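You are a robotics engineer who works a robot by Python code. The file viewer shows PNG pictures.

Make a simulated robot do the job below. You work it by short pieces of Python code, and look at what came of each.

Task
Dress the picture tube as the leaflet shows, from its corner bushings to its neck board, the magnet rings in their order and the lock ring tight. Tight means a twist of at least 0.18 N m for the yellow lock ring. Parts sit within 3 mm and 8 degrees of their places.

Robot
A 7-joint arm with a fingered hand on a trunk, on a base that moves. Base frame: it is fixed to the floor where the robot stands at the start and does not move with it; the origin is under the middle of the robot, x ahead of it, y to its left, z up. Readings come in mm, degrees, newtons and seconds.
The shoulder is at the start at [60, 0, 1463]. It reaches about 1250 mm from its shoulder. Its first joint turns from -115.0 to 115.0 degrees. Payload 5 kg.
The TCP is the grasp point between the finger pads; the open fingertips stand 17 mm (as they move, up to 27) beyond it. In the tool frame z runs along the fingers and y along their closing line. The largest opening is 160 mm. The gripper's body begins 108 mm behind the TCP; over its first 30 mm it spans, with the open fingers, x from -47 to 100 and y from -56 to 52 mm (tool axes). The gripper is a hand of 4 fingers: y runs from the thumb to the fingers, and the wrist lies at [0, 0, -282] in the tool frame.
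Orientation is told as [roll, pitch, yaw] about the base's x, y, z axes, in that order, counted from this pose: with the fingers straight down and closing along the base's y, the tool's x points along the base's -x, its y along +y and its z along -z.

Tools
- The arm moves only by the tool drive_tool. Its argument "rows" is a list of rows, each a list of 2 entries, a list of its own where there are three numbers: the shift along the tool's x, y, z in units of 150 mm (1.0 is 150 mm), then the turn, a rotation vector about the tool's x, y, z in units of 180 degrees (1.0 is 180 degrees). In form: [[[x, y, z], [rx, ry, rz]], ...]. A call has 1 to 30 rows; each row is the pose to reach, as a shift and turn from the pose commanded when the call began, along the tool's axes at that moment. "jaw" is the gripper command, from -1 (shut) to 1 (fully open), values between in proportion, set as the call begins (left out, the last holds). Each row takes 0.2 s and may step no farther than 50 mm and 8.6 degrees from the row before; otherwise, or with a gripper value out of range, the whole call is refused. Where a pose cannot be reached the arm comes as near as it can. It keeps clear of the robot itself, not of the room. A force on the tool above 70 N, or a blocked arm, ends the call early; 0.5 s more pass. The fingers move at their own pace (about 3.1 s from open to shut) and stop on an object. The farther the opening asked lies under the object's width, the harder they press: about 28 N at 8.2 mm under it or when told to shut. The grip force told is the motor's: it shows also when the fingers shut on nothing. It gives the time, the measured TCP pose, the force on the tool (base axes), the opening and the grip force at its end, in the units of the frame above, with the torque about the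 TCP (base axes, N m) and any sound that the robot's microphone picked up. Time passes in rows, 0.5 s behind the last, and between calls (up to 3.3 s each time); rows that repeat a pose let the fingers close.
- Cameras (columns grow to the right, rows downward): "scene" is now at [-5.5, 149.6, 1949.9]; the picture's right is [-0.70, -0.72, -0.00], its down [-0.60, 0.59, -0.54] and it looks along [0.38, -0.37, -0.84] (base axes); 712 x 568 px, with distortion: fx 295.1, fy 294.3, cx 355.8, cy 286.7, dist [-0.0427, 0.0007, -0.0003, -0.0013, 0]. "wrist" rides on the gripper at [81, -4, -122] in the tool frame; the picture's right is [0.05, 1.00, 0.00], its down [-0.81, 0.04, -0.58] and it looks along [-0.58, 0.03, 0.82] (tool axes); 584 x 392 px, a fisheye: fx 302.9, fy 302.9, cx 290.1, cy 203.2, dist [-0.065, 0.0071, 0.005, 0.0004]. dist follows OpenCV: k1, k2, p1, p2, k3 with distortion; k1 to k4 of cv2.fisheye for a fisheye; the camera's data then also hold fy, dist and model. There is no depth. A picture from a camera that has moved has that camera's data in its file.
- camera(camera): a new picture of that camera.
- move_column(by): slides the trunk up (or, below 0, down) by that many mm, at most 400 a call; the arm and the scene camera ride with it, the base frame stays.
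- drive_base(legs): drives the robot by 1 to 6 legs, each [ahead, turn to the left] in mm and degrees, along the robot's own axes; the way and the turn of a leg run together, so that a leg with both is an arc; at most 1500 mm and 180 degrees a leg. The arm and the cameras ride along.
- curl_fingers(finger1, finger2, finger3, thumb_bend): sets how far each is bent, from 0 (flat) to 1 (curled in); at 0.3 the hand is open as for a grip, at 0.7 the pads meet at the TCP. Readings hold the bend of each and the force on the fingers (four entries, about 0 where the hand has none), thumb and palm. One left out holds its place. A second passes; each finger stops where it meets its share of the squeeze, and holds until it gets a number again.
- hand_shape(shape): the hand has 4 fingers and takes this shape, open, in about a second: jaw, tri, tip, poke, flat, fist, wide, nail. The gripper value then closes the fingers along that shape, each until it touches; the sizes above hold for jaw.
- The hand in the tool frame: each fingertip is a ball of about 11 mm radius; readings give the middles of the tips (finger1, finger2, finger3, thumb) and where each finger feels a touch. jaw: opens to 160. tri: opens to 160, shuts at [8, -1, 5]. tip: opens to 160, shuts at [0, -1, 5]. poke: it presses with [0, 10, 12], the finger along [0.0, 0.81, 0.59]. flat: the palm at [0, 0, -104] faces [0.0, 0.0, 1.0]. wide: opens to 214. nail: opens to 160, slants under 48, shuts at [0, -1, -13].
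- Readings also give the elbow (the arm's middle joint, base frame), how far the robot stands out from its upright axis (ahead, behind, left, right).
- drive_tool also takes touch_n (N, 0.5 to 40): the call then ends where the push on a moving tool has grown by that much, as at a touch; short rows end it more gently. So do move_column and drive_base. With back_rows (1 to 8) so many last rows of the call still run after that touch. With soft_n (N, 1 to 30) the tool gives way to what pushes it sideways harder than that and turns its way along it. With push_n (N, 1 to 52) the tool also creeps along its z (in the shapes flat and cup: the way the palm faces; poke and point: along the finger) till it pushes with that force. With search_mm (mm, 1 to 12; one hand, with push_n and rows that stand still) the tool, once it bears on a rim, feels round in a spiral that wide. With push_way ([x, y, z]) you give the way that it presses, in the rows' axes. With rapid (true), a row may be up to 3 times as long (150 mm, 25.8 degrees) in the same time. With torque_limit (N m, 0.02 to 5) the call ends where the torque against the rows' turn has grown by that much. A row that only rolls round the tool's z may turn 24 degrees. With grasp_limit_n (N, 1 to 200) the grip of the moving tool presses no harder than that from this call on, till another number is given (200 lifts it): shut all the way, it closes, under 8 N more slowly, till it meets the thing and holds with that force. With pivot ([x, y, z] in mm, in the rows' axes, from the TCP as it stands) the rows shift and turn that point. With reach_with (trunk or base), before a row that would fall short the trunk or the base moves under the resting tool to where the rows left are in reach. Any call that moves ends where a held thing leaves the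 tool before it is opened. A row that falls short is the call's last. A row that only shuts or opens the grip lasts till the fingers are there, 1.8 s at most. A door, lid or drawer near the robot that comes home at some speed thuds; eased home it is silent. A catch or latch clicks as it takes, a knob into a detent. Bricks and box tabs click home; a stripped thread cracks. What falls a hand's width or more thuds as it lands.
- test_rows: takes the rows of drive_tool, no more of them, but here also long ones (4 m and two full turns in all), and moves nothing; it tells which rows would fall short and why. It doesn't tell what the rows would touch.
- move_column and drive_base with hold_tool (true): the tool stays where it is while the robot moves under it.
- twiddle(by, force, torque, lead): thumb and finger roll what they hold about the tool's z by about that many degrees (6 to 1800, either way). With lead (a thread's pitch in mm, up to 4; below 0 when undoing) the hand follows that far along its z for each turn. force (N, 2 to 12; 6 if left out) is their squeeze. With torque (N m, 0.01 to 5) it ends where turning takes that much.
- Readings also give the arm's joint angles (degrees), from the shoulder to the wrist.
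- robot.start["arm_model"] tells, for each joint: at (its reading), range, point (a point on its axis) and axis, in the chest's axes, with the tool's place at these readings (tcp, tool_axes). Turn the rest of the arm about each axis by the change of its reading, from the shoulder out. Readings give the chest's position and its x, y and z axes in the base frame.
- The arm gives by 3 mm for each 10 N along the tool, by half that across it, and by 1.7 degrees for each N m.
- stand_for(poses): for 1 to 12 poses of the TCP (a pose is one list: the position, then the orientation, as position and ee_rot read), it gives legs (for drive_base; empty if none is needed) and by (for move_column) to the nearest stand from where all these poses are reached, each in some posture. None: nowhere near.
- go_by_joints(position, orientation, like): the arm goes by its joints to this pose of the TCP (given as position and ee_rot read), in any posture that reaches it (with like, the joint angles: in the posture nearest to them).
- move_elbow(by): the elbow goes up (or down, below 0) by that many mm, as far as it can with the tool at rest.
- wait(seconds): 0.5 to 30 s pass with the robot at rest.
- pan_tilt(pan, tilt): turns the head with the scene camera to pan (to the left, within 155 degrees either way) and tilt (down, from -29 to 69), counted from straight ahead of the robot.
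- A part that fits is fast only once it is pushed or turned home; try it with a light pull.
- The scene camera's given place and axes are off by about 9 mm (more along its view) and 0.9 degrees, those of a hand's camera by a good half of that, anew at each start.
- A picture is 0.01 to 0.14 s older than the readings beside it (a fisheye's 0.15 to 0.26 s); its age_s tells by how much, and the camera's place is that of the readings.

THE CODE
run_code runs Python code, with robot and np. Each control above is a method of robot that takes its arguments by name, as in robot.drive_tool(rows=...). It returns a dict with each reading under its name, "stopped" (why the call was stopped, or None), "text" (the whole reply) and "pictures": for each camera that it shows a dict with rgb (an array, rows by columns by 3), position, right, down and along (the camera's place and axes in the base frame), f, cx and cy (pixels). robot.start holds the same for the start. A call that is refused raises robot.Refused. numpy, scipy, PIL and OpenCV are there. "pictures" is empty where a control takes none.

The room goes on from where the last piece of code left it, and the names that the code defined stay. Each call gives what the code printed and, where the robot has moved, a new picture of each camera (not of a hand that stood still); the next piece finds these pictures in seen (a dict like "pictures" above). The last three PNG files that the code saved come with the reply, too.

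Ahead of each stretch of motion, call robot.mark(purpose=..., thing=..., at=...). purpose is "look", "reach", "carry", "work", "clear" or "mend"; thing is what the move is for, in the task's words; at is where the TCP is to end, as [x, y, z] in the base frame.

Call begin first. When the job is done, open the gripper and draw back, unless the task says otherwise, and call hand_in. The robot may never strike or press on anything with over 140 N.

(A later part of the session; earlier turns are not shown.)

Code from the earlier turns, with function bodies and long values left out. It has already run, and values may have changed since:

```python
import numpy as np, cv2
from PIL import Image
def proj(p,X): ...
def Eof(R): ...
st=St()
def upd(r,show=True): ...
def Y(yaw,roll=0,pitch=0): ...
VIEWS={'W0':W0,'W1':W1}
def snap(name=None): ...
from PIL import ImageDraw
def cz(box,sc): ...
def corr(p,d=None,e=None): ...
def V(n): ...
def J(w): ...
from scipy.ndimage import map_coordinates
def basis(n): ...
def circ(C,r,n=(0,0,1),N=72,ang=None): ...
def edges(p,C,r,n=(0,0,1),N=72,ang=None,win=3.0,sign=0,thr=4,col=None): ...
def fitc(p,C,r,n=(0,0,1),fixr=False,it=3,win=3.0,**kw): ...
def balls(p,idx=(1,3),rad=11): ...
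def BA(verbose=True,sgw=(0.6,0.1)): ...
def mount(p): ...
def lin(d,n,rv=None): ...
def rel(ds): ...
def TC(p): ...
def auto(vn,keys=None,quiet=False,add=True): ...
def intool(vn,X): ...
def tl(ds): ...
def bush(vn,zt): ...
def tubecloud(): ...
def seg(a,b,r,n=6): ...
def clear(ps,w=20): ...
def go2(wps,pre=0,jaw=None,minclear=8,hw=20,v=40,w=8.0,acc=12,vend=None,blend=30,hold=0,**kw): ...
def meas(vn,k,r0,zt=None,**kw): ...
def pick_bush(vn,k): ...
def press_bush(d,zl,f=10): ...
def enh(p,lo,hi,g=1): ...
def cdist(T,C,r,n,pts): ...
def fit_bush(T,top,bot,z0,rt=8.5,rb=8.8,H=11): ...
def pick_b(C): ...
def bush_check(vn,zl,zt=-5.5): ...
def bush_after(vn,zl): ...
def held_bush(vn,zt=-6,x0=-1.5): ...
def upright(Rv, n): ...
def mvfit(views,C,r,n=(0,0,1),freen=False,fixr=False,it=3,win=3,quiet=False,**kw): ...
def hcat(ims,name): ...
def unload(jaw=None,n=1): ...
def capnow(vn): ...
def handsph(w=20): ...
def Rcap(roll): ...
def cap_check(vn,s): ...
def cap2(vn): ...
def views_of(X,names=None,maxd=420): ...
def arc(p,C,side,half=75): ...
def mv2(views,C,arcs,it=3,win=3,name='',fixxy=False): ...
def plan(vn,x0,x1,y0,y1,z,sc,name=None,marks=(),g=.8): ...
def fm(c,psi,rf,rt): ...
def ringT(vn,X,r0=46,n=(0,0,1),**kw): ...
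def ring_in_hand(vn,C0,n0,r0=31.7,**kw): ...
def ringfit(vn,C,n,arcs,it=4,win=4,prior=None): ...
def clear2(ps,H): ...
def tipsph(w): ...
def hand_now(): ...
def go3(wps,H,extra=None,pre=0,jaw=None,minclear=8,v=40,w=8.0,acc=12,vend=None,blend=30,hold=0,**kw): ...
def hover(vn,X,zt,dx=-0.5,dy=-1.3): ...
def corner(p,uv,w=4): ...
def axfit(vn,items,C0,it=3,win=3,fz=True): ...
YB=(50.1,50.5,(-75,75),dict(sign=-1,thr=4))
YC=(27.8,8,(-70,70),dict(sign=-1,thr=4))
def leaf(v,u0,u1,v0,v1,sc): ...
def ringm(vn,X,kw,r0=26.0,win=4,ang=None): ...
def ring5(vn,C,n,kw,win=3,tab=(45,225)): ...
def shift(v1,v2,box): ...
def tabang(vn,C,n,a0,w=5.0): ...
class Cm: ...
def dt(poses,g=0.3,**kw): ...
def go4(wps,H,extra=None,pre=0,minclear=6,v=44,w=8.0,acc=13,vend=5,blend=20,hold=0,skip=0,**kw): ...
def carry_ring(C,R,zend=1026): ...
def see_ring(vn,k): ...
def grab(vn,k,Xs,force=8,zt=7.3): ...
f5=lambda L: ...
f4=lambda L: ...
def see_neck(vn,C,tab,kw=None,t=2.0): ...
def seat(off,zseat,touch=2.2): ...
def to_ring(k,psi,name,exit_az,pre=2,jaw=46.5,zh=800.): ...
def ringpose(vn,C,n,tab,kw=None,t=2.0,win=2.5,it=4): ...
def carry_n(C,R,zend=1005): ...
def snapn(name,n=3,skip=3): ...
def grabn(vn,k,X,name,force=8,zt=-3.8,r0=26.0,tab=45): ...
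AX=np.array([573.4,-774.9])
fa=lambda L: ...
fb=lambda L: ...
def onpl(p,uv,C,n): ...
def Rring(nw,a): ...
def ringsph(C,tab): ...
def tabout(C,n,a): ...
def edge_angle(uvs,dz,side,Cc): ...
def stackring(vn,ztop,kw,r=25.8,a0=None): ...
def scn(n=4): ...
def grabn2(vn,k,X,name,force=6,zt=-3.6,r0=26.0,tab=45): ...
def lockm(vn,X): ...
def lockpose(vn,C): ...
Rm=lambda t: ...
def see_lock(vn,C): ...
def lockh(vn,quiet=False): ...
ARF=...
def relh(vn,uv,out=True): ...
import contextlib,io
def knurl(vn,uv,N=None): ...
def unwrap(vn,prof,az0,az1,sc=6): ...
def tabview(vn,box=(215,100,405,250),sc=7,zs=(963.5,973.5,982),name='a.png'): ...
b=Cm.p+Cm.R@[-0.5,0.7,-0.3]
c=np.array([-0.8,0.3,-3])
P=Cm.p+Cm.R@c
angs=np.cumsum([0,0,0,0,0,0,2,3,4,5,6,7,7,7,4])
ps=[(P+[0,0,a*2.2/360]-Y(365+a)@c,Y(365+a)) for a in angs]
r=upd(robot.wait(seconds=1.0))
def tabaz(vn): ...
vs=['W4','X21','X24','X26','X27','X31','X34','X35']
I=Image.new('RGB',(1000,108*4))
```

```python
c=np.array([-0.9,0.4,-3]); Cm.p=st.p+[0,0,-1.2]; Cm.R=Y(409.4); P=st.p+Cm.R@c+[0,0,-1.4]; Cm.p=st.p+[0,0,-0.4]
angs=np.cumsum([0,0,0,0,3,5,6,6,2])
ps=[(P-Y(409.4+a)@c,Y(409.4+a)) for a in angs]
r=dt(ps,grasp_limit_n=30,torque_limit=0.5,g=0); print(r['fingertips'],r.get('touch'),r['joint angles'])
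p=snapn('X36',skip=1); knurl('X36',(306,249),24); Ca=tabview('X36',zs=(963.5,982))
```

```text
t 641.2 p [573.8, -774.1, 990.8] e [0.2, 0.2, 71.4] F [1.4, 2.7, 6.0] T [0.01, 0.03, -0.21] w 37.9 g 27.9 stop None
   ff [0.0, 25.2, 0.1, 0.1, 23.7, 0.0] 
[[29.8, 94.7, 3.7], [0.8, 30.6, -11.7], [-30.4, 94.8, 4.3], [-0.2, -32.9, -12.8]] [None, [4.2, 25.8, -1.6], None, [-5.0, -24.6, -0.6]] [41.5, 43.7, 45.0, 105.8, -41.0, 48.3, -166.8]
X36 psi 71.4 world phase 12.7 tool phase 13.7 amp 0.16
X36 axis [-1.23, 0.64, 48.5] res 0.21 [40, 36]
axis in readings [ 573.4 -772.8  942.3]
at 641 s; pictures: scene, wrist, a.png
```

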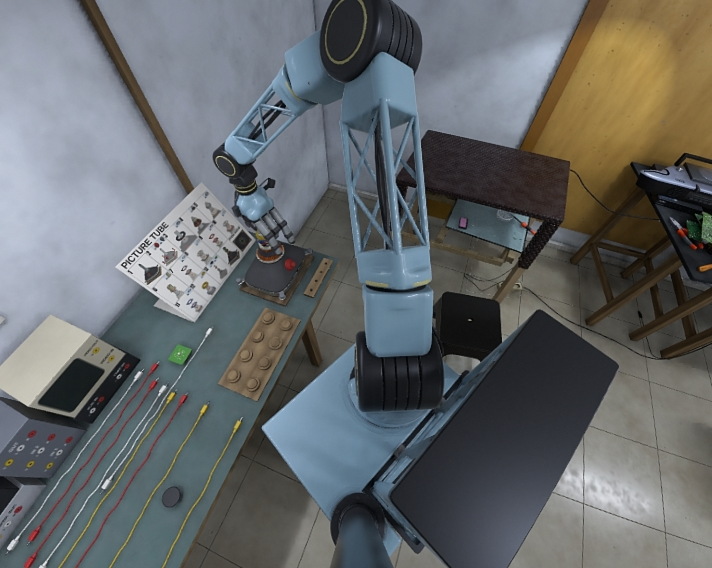

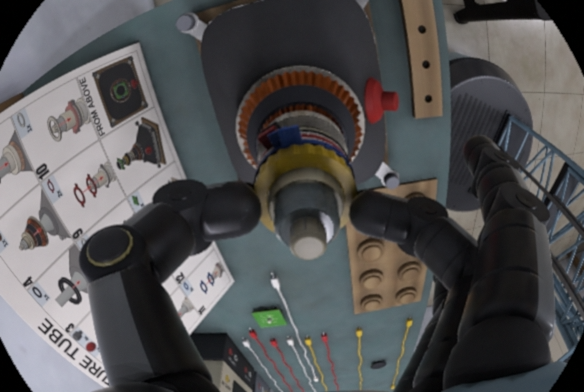

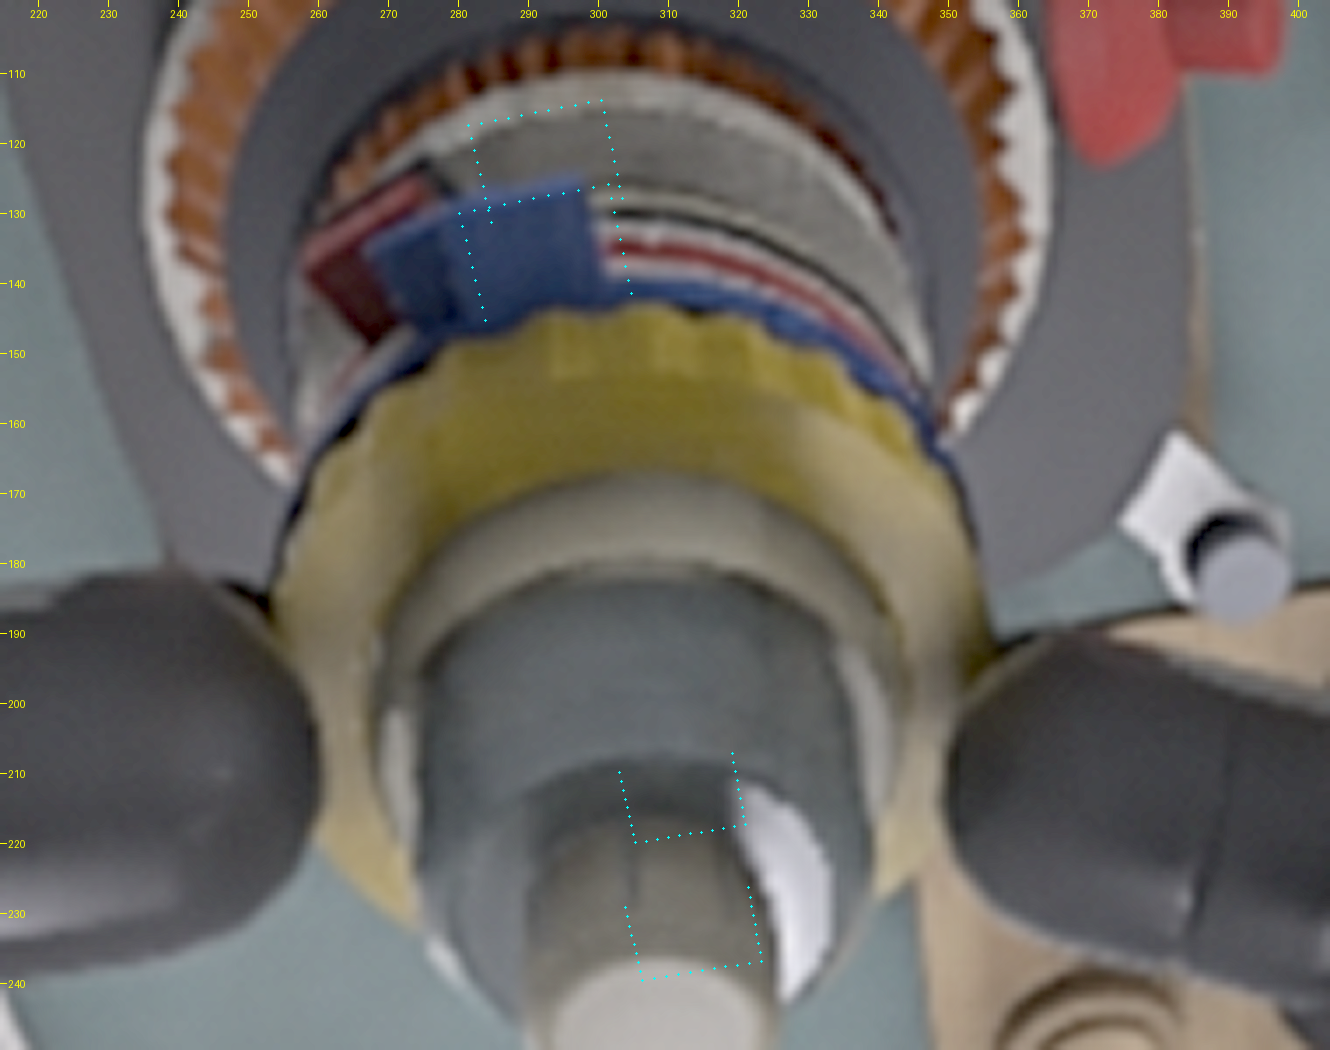

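```python
robot.mark(purpose='mend',thing='magnet rings, tabs in line',at=[573,-774.5,963])
Cm.p=st.p+[-0.2,-0.4,-1.8]; Cm.R=Y(431.6); P0=Cm.p.copy(); c=np.array([0,0.1,0]); A0=np.array([573.0,-774.3])
seq=[(427,987),(421,979),(415,970),(411,964.5),(408,963)]
ps=[(P0+[0,0,z],Y(431.3)) for z in (1.8,3,3.5,3.5,3.5,3)]+[(np.r_[A0-(Y(a)@c)[:2],z],Y(a)) for a,z in seq]
r=dt(ps,jaw=J(57),g=0); print(r['fingertips'])
seq=[405,402,399.5,397,394.5,392,389.5,387,385,383.3,382,381.3,381.3,381.3]
r=dt([(np.r_[A0-(Y(a)@c)[:2],963],Y(a)) for a in seq],torque_limit=0.2,g=0); print(r['fingertips'],r.get('touch'))
p=snapn('X37',skip=1); Ca=tabview('X37',zs=(963.5,982)); knurl('X37',(306,300),24)
```

```text
t 643.8 p [573.7, -775.5, 962.8] e [0.0, -0.3, 48.2] F [0.7, -0.5, -0.6] T [0.0, -0.02, -0.02] w 56.2 g 0.1 stop None
   ff [0.0, 0.1, 0.1, 0.1, 0.1, 0.0] 
[[30.7, 125.2, -14.5], [-0.6, 38.9, -5.3], [-30.3, 122.6, -13.4], [-0.8, -40.6, -6.7]]
t 645.1 p [573.2, -776.0, 962.9] e [0.2, -0.3, 39.2] F [-0.2, -1.7, 1.4] T [0.05, 0.02, 0.14] w 57.5 g 0.1 stop stopped in row 5: the torque grew by the amount asked; the commanded pose is now the measured one
   ff [0.1, 2.0, 0.1, 0.1, 0.1, 0.0] 
[[30.7, 125.2, -14.5], [-0.2, 40.3, -4.5], [-30.3, 122.6, -13.4], [0.0, -42.2, -6.9]] [None, [-6.9, 35.1, -4.3], None, None]
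X37 axis [-1.24, 1.18, 20.6] res 0.17 [40, 39]
axis in readings [ 573.5 -774.2  942.3]
X37 psi 39.2 world phase 11.5 tool phase 12.7 amp 0.18
at 645 s; pictures: scene, wrist, a.png
```

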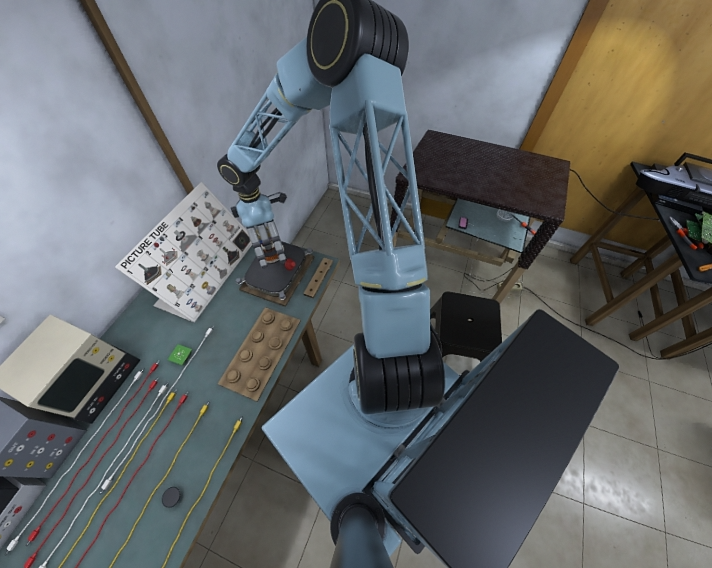

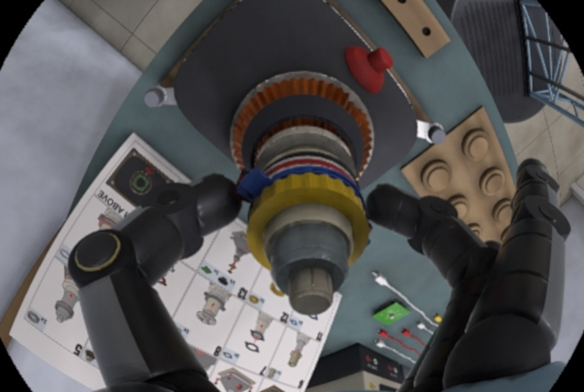

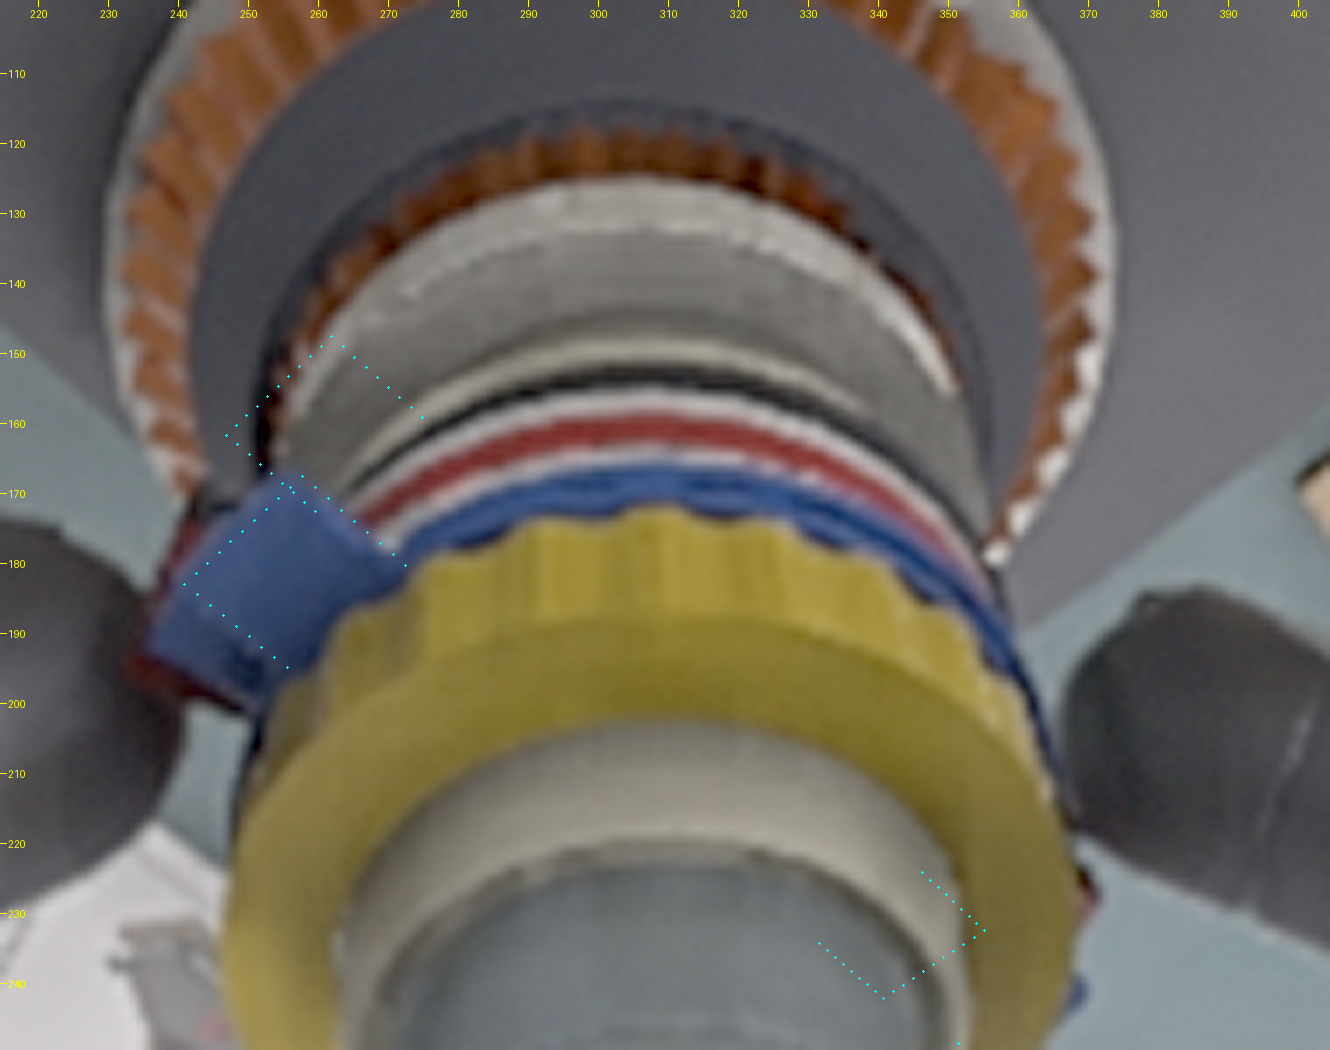

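```python
robot.mark(purpose='mend',thing='yellow lock ring, slackened to free the tabs',at=[573,-774.7,989])
Cm.p=st.p.copy(); Cm.R=Y(399.2); c=np.array([-0.6,0.1,0]); A0=np.array([573.2,-774.6])
seq=[(403,963.2),(407,968),(408,978),(406,989),(402,996)]
r=dt([(np.r_[A0-(Y(a)@c)[:2],z],Y(a)) for i,(a,z) in enumerate(seq)],g=0)
seq=[(394,996.5),(378,996.5),(355,996.5),(332,996.5),(309,996.5),(286,996.5),(268,996.5),(259.6,995.5),(253,992.5),(250,990.3),(250,989.3)]
r=dt([(np.r_[A0-(Y(a)@c)[:2],z],Y(a)) for a,z in seq],jaw=J(46.5),g=0); print(r['fingertips'])
p=snapn('X38',skip=1); relh('X38',(306,249)); knurl('X38',(306,249),24); Cx,Es=axfit('X38',ARF,np.array([-0.8,-0.2,-3]),it=4,win=4)
Ca=tabview('X38',box=(235,95,375,215),sc=9,zs=(963.5,982))
```

```text
t 646.5 p [572.7, -773.9, 996.5] e [0.0, -0.2, 42.3] F [-0.3, 0.0, 0.1] T [-0.02, -0.01, -0.01] w 56.8 g 0.1 stop None
   ff [0.0, 0.0, 0.0, 0.1, 0.0, 0.0] 
t 649.2 p [572.8, -773.3, 990.2] e [0.0, 0.3, -110.1] F [-1.1, -1.0, -0.1] T [0.04, 0.01, 0.0] w 47.4 g 0.0 stop None
   ff [0.1, 0.0, 0.0, 0.1, 0.0, 0.0] 
[[30.7, 125.2, -14.5], [-0.1, 32.3, -11.5], [-30.4, 121.5, -10.8], [-0.4, -36.5, -14.5]]
X38 TCP z by picture 989.9 reading 990.2 axis [-2.44, 0.96, -3.0] ring top 991.1 0.19
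X38 psi 249.9 world phase 12.8 tool phase 12.1 amp 0.18
X38 axis [-2.17, 0.82, -2.53] res 0.37 [29, 37, 31, 40]
X38 axis [-2.79, 0.85, 47.9] res 0.17 [40, 37]
axis in readings [ 572.7 -776.   942.3]
at 649 s; pictures: scene, wrist, a.png
```

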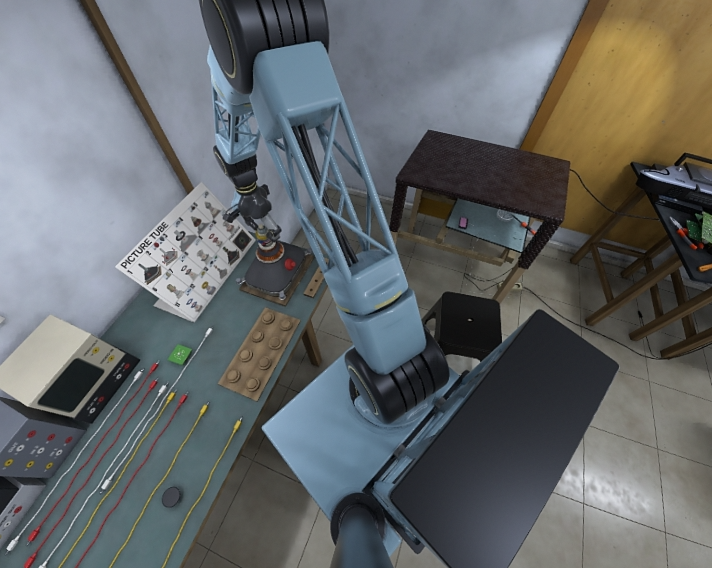

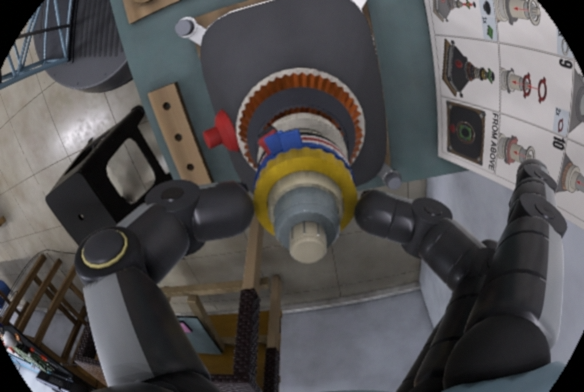

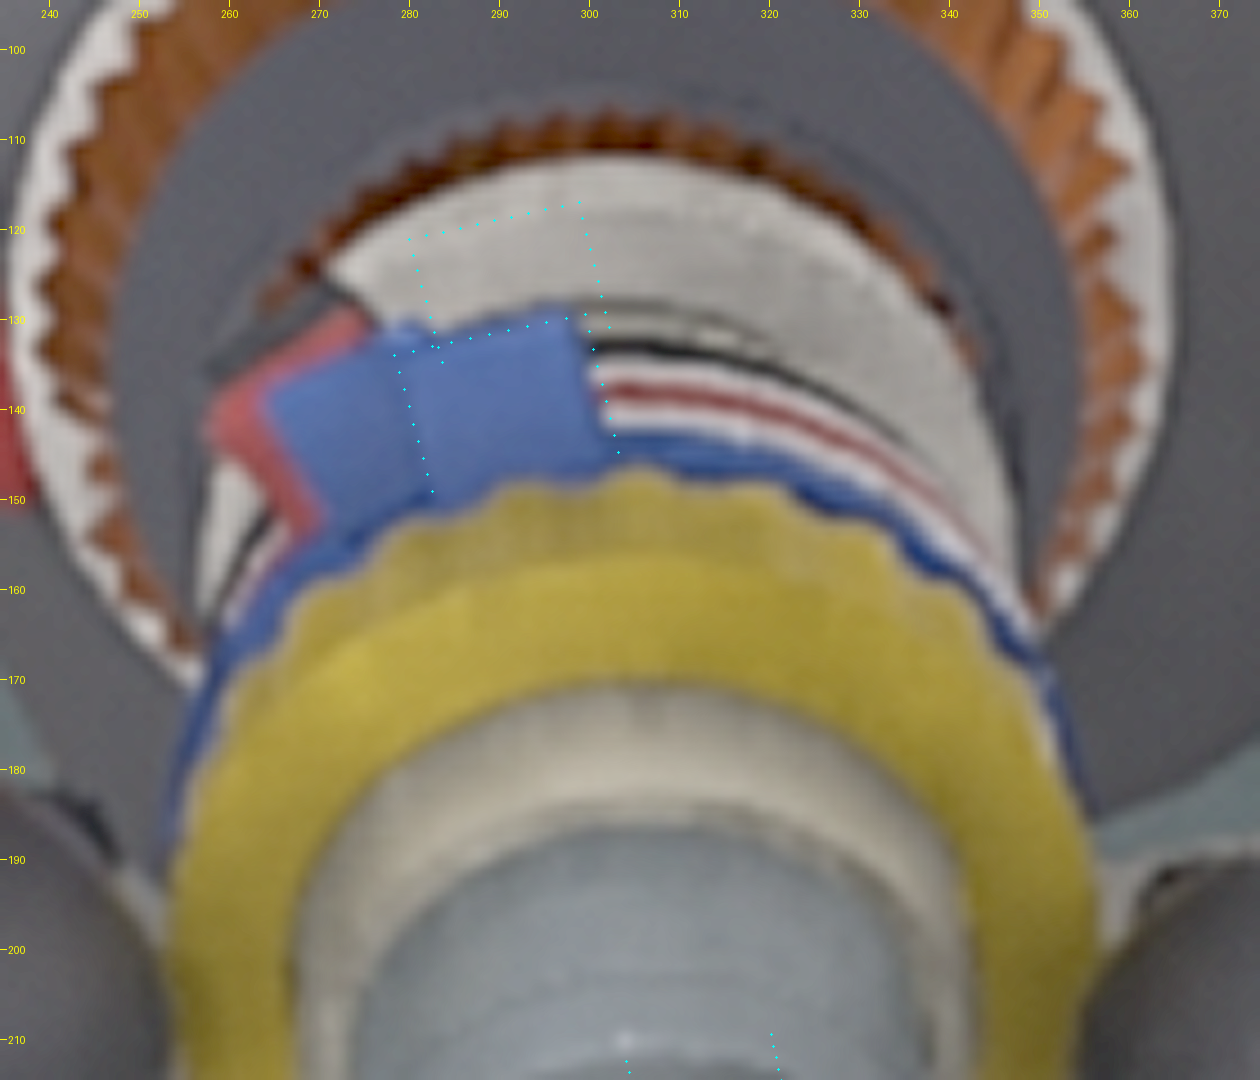

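```python
b=Cm.p+Cm.R@[-1.1,0.5,0.8]
r=dt([(b,Cm.R)]*11,jaw=-1,grasp_limit_n=28,g=0); print(r['fingertips'],r.get('touch'))
p=snapn('X39',skip=1); knurl('X39',(306,249),24)
assert r['finger forces'][1]>8 and 35<r['grip_width']<44
c=np.array([-0.8,0.3,-3]); P=Cm.p+Cm.R@c
def turn_to(a0,a1,P,step=7,tl_=0.5,**kw):
    n=int(np.ceil(abs(a1-a0)/step)); As=np.linspace(a0,a1,n+1)[1:]
    return dt([(P+[0,0,(a-250)*2.2/360]-Y(a)@c,Y(a)) for a in As],torque_limit=tl_,g=0,**kw)
r=turn_to(250,290,P,6); p=snapn('X40',skip=1); knurl('X40',(306,249),24); Ca=tabview('X40',box=(235,95,375,215),sc=7,zs=(963.5,982))
```

```text
t 651.9 p [571.8, -772.6, 989.8] e [0.1, 0.3, -110.0] F [0.0, 1.1, 1.9] T [-0.04, -0.06, 0.03] w 39.3 g 13.9 stop None
   ff [0.0, 10.5, 0.0, 0.0, 10.6, 0.0] 
[[29.8, 113.3, -4.6], [-0.7, 30.9, -12.7], [-30.0, 112.1, -5.5], [-0.1, -31.9, -12.8]] [None, [-3.1, 24.7, -2.9], None, [2.3, -24.0, -1.8]]
X39 psi 250.0 world phase 12.9 tool phase 12.1 amp 0.18
t 653.8 p [571.9, -775.2, 989.5] e [0.3, 0.0, -70.2] F [-0.4, 3.4, 4.5] T [0.02, 0.0, -0.12] w 38.8 g 27.8 stop None
   ff [0.0, 22.7, 0.1, 0.1, 21.8, 0.1] 
X40 psi 289.8 world phase 6.9 tool phase 12.9 amp 0.18
X40 axis [-1.85, 0.49, 47.2] res 0.18 [40, 40]
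axis in readings [ 573.2 -776.7  942.3]
at 654 s; pictures: scene, wrist, a.png
```

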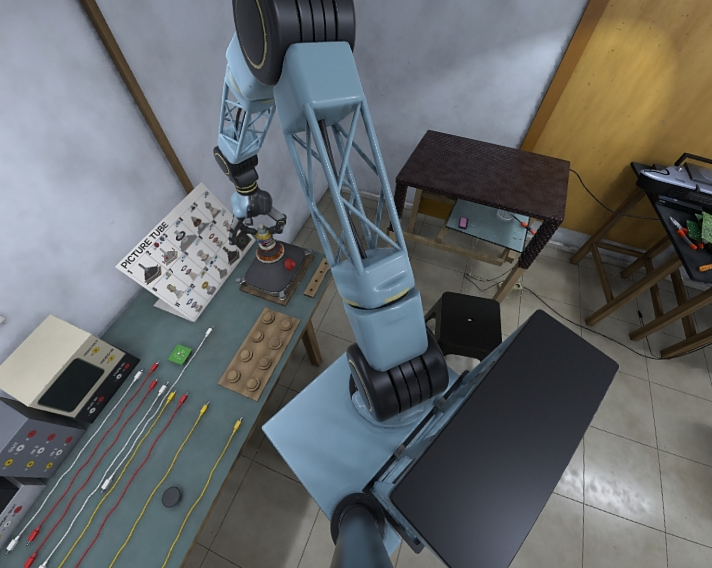

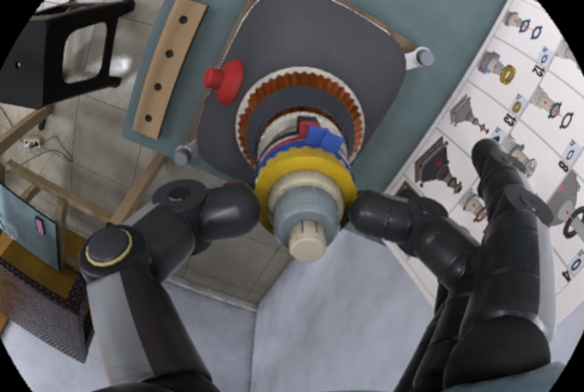

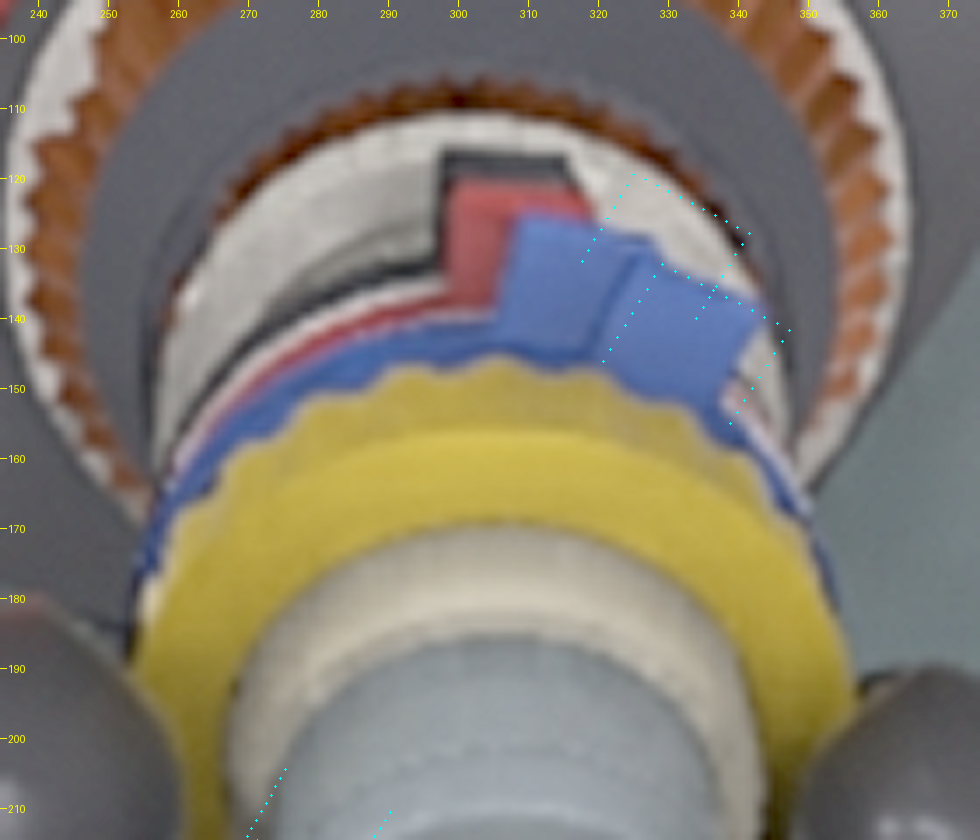

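```python
P=P+[0.3,0.9,0]
r=turn_to(290,412,P,8.3,0.4); p=snapn('X41',skip=1); knurl('X41',(306,249),24); Ca=tabview('X41',box=(235,95,375,215),sc=7,zs=(963.5,982))
```

```text
t 657.2 p [572.9, -774.6, 989.8] e [0.3, -0.2, 51.8] F [-1.7, -1.8, 4.8] T [-0.02, 0.04, -0.05] w 38.4 g 28.3 stop None
   ff [0.0, 25.2, 0.0, 0.1, 23.7, 0.0] 
X41 psi 51.8 world phase 8.7 tool phase 13.1 amp 0.08
X41 axis [-1.7, 0.53, 47.5] res 0.14 [40, 40]
axis in readings [ 573.4 -772.7  942.3]
at 657 s; pictures: scene, wrist, a.png
```

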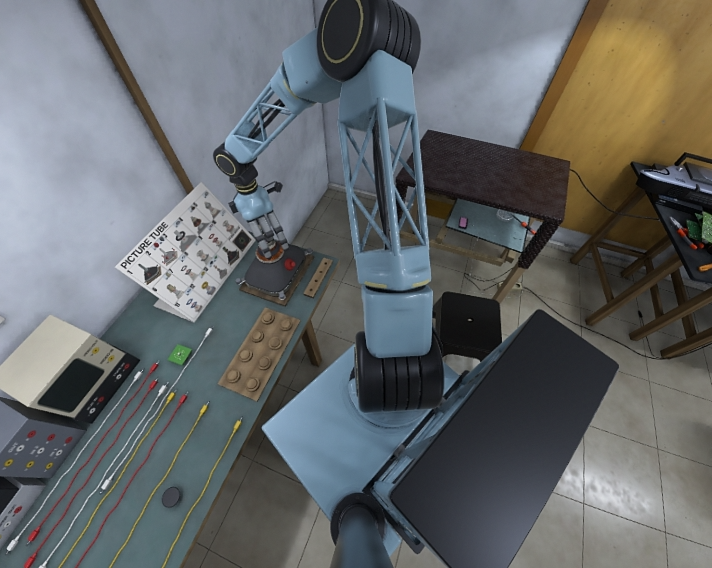

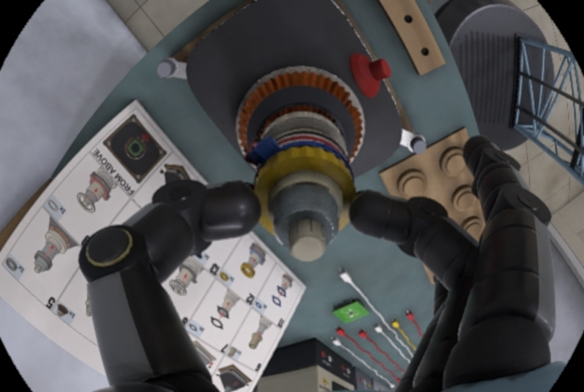

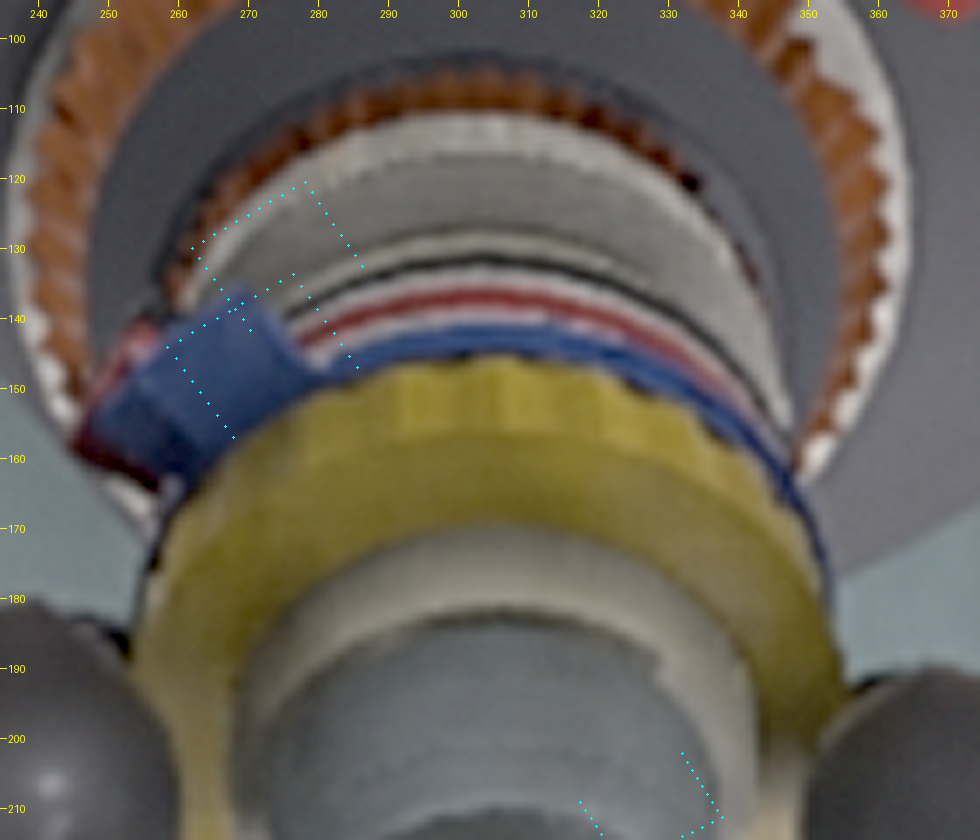

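```python
robot.mark(purpose='mend',thing='magnet rings, tabs in line',at=[573,-774.5,963])
Cm.p=st.p+[0.25,0.3,-1.4]; Cm.R=Y(412); P0=Cm.p.copy(); c=np.array([0,0.1,0]); A0=np.array([573.2,-774.0])
seq=[(416,988),(418,980),(418,971),(416,965),(412,963.3)]
ps=[(P0+[0,0,z],Y(412)) for z in (1.5,3,3.5,3.5,3.5,3)]+[(np.r_[A0-(Y(a)@c)[:2],z],Y(a)) for a,z in seq]
r=dt(ps,jaw=J(57),g=0); print(r['fingertips'])
seq=[408.5,405,402,399,396,393,390,387.5,385,383.3,382,381.3]
r=dt([(np.r_[A0-(Y(a)@c)[:2],963.3],Y(a)) for a in seq],torque_limit=0.2,g=0); print(r['fingertips'],r.get('touch'))
p=snapn('X42',skip=1); Ca=tabview('X42',zs=(963.5,982)); knurl('X42',(306,300),24)
```

```text
t 659.8 p [574.1, -773.7, 964.1] e [0.1, 0.0, 52.1] F [0.0, 0.5, -0.6] T [0.01, -0.03, -0.04] w 57.2 g 0.1 stop None
   ff [0.0, 0.1, 0.0, 0.0, 0.0, 0.0] 
[[29.7, 122.4, -13.0], [-0.5, 39.2, -4.4], [-29.8, 124.1, -15.0], [-1.0, -40.7, -7.2]]
t 662.5 p [572.3, -775.2, 964.2] e [0.1, -0.2, 21.5] F [0.4, -0.3, -0.1] T [0.01, -0.01, 0.01] w 57.2 g 0.0 stop None
   ff [0.0, 0.1, 0.1, 0.0, 0.1, 0.0] 
[[29.7, 122.4, -13.0], [-0.5, 39.2, -4.4], [-29.8, 124.1, -15.0], [-1.0, -40.7, -7.2]] None
X42 axis [-0.17, 0.38, 21.9] res 0.18 [40, 40]
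axis in readings [ 572.4 -774.7  942.3]
X42 psi 21.5 world phase 8.6 tool phase 12.9 amp 0.05
at 663 s; pictures: scene, wrist, a.png
```

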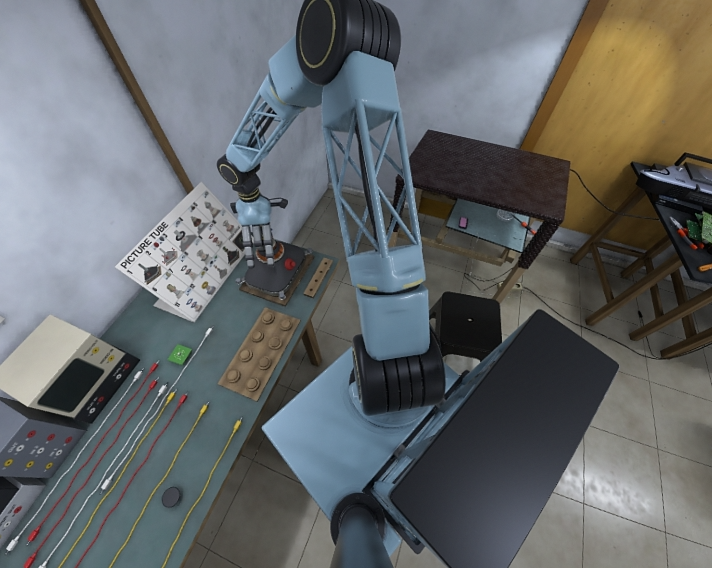

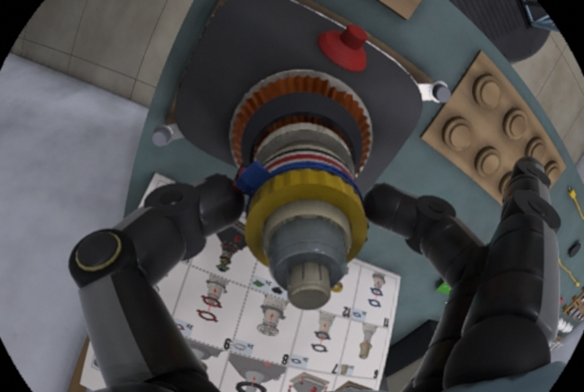

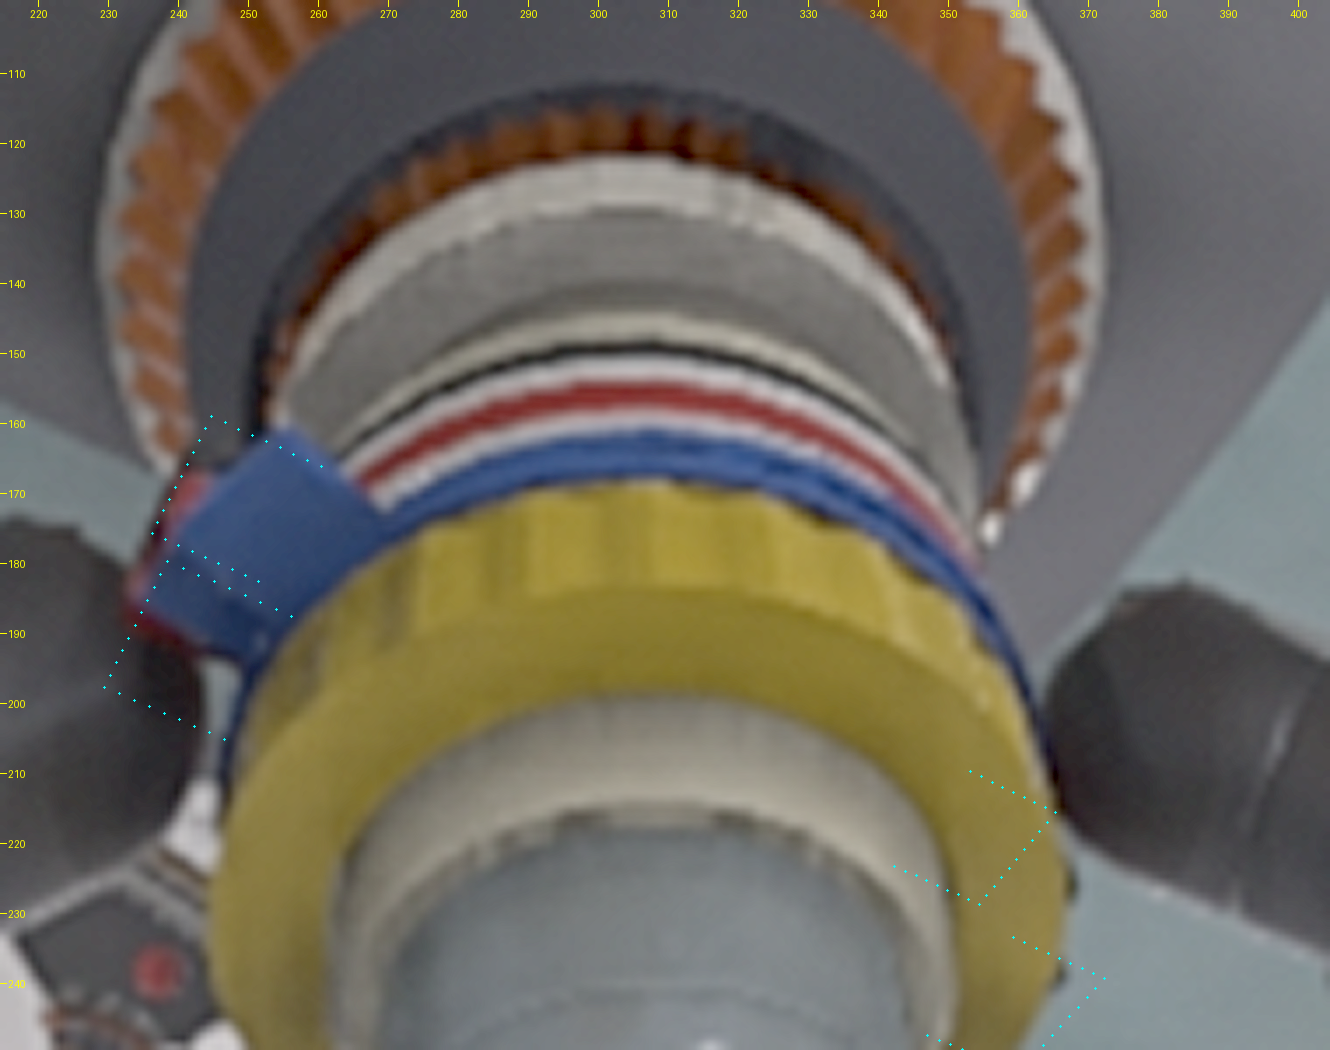

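```python
c=np.array([0,0.0,0]); A0=np.array([573.3,-774.6])
seq=[(385,964),(388,970),(388,981),(386,991),(380,995),(366,995),(346,995),(326,995),(314,995),(306,992),(303,984),(303,978),(306,976.5),(310.5,976.3),(315,976.3),(319,976.3),(323,976.3),(326,976.3),(328.5,976.3),(330,976.3),(330.6,976.3)]
r=dt([(np.r_[A0-(Y(a)@c)[:2],z],Y(a)) for a,z in seq],g=0); print(r['fingertips'],r.get('touch'))
p=snapn('X43',skip=1); Ca=tabview('X43',zs=(963.5,982)); knurl('X43',(306,275),24)
```

```text
t 666.9 p [573.5, -775.1, 976.3] e [0.1, -0.1, -29.6] F [-0.5, -0.1, -0.8] T [0.02, -0.02, -0.01] w 57.2 g 0.0 stop None
   ff [0.0, 0.0, 0.0, 0.0, 0.0, 0.0] 
[[29.7, 122.4, -13.0], [-0.5, 39.2, -4.4], [-29.8, 124.1, -15.0], [-1.0, -40.7, -7.2]] None
X43 axis [0.35, 0.31, 34.0] res 0.26 [40, 40]
axis in readings [ 573.4 -774.6  942.3]
X43 psi 330.4 world phase 10.2 tool phase 5.2 amp 0.08
at 667 s; pictures: scene, wrist, a.png
```

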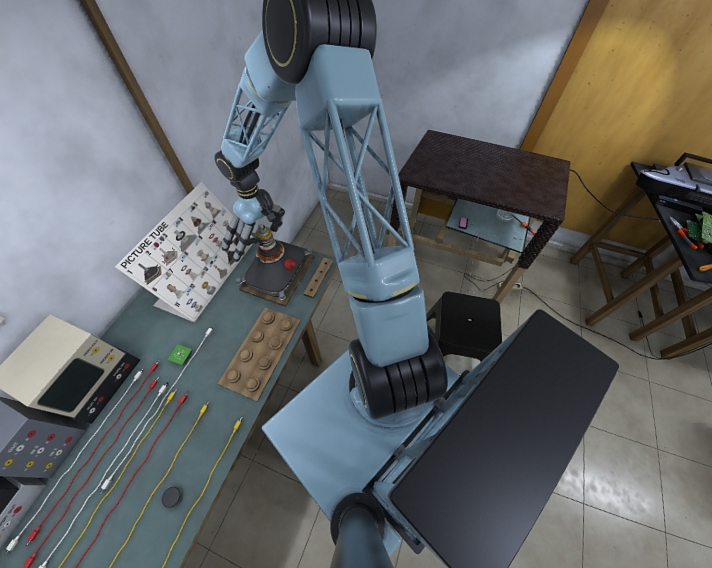

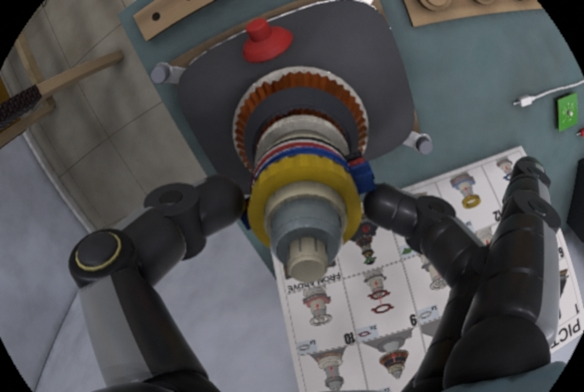

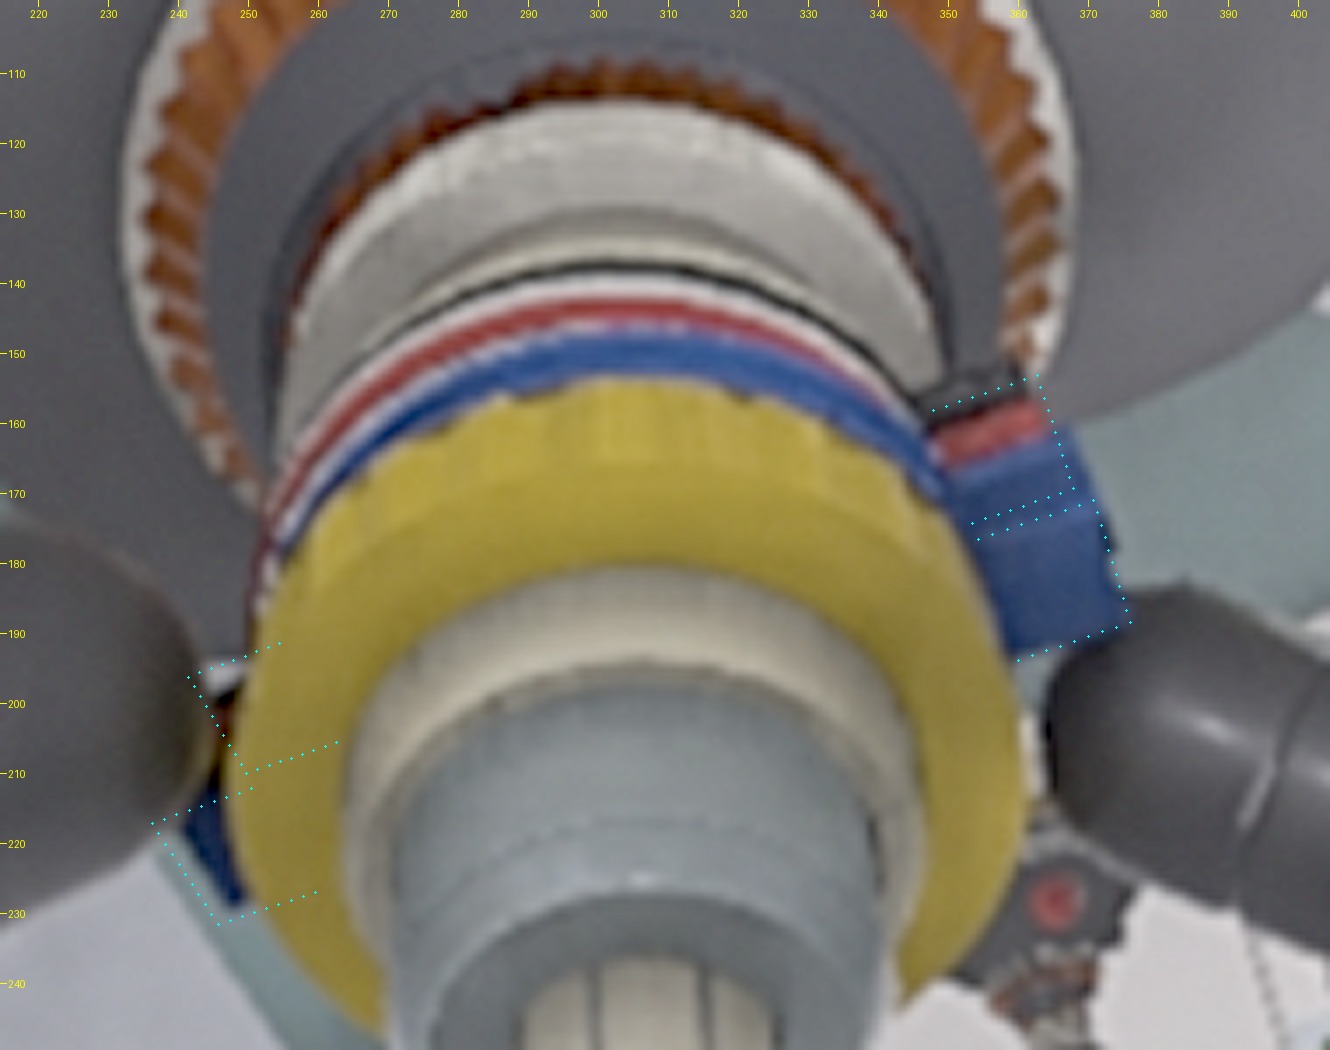

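```python
robot.mark(purpose='reach',thing='yellow lock ring',at=[573.3,-774.6,990])
c=np.array([-0.6,0.1,0])
seq=[(326,977),(322,982),(321,991),(321,997)]
r=dt([(np.r_[A0-(Y(a)@c)[:2],z],Y(a)) for a,z in seq],g=0)
seq=[(321,998),(321,997.5),(321,995),(321,992),(321,990.3)]
r=dt([(np.r_[A0-(Y(a)@c)[:2],z],Y(a)) for a,z in seq],jaw=J(46.5),g=0); print(r['fingertips'])
p=snapn('X44',skip=1); relh('X44',(306,246)); knurl('X44',(306,246),24); Cx,Es=axfit('X44',ARF,np.array([-0.8,-0.2,-3]),it=4,win=4)
Ca=tabview('X44',box=(235,105,385,235),sc=8,zs=(963.5,982))
```

```text
t 668.1 p [573.5, -774.4, 998.3] e [0.2, -0.1, -38.7] F [-0.7, 0.3, 1.1] T [-0.01, 0.02, 0.0] w 57.2 g 0.0 stop None
   ff [0.0, 0.0, 0.0, 0.0, 0.1, 0.0] 
t 670.1 p [572.7, -774.9, 991.3] e [0.2, -0.1, -38.7] F [-0.6, 1.5, -0.1] T [-0.01, -0.01, -0.02] w 47.9 g 0.1 stop None
   ff [0.1, 0.0, 0.0, 0.0, 0.0, 0.0] 
[[30.1, 124.9, -15.3], [0.5, 34.1, -11.5], [-29.8, 124.1, -15.0], [-0.5, -35.7, -13.4]]
Traceback (most recent call last):
  File "code306", line 8, in <module>
    p=snapn('X44',skip=1); relh('X44',(306,246)); knurl('X44',(306,246),24); Cx,Es=axfit('X44',ARF,np.array([-0.8,-0.2,-3]),it=4,win=4)
                           ~~~~^^^^^^^^^^^^^^^^^
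  File "code274", line 8, in relh
    a=fitc(T,Cp,6.3,n=nt,fixr=True,win=2,ang=(-75,75),sign=-1,thr=2); Ep=a[3]
  File "code18", line 33, in fitc
    E=edges(p,C,r,n,win=win if k==0 else min(win,2.0),**kw); d=ray(p,E); o=p['position']
                                                               ~~~^^^^^
  File "code2", line 12, in ray
    n=n.reshape(-1,2); d=np.c_[n,np.ones(len(n))]@camR(p).T
      ^^^^^^^^^
AttributeError: 'NoneType' object has no attribute 'reshape'
at 670 s; pictures: scene, wrist
```

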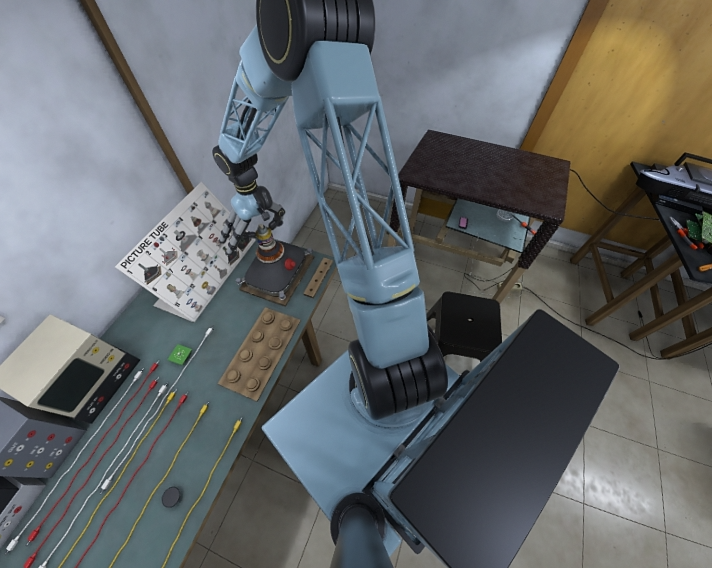

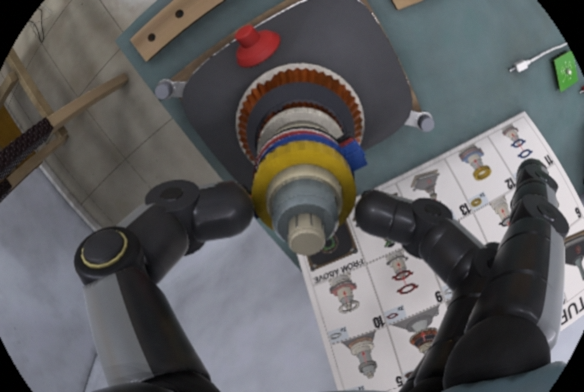

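```python
Cx,Es=axfit('X44',ARF,np.array([-0.8,-0.2,-3]),it=4,win=4)
Ca=tabview('X44',box=(235,105,385,235),sc=8,zs=(963.5,982))
try: relh('X44',(306.5,242)); knurl('X44',(306.5,242),24)
except Exception as ex: print(ex)
```

```text
X44 axis [0.81, -0.05, -1.34] res 0.29 [30, 38, 21, 40]
X44 axis [0.48, 0.24, 49.0] res 0.18 [40, 40]
axis in readings [ 572.6 -774.3  942.3]
X44 TCP z by picture 992.1 reading 991.3 axis [0.21, 0.21, -3.0] ring top 991.7 0.18
X44 psi 321.3 world phase 9.1 tool phase 12.2 amp 0.03
at 670 s; pictures: a.png
```

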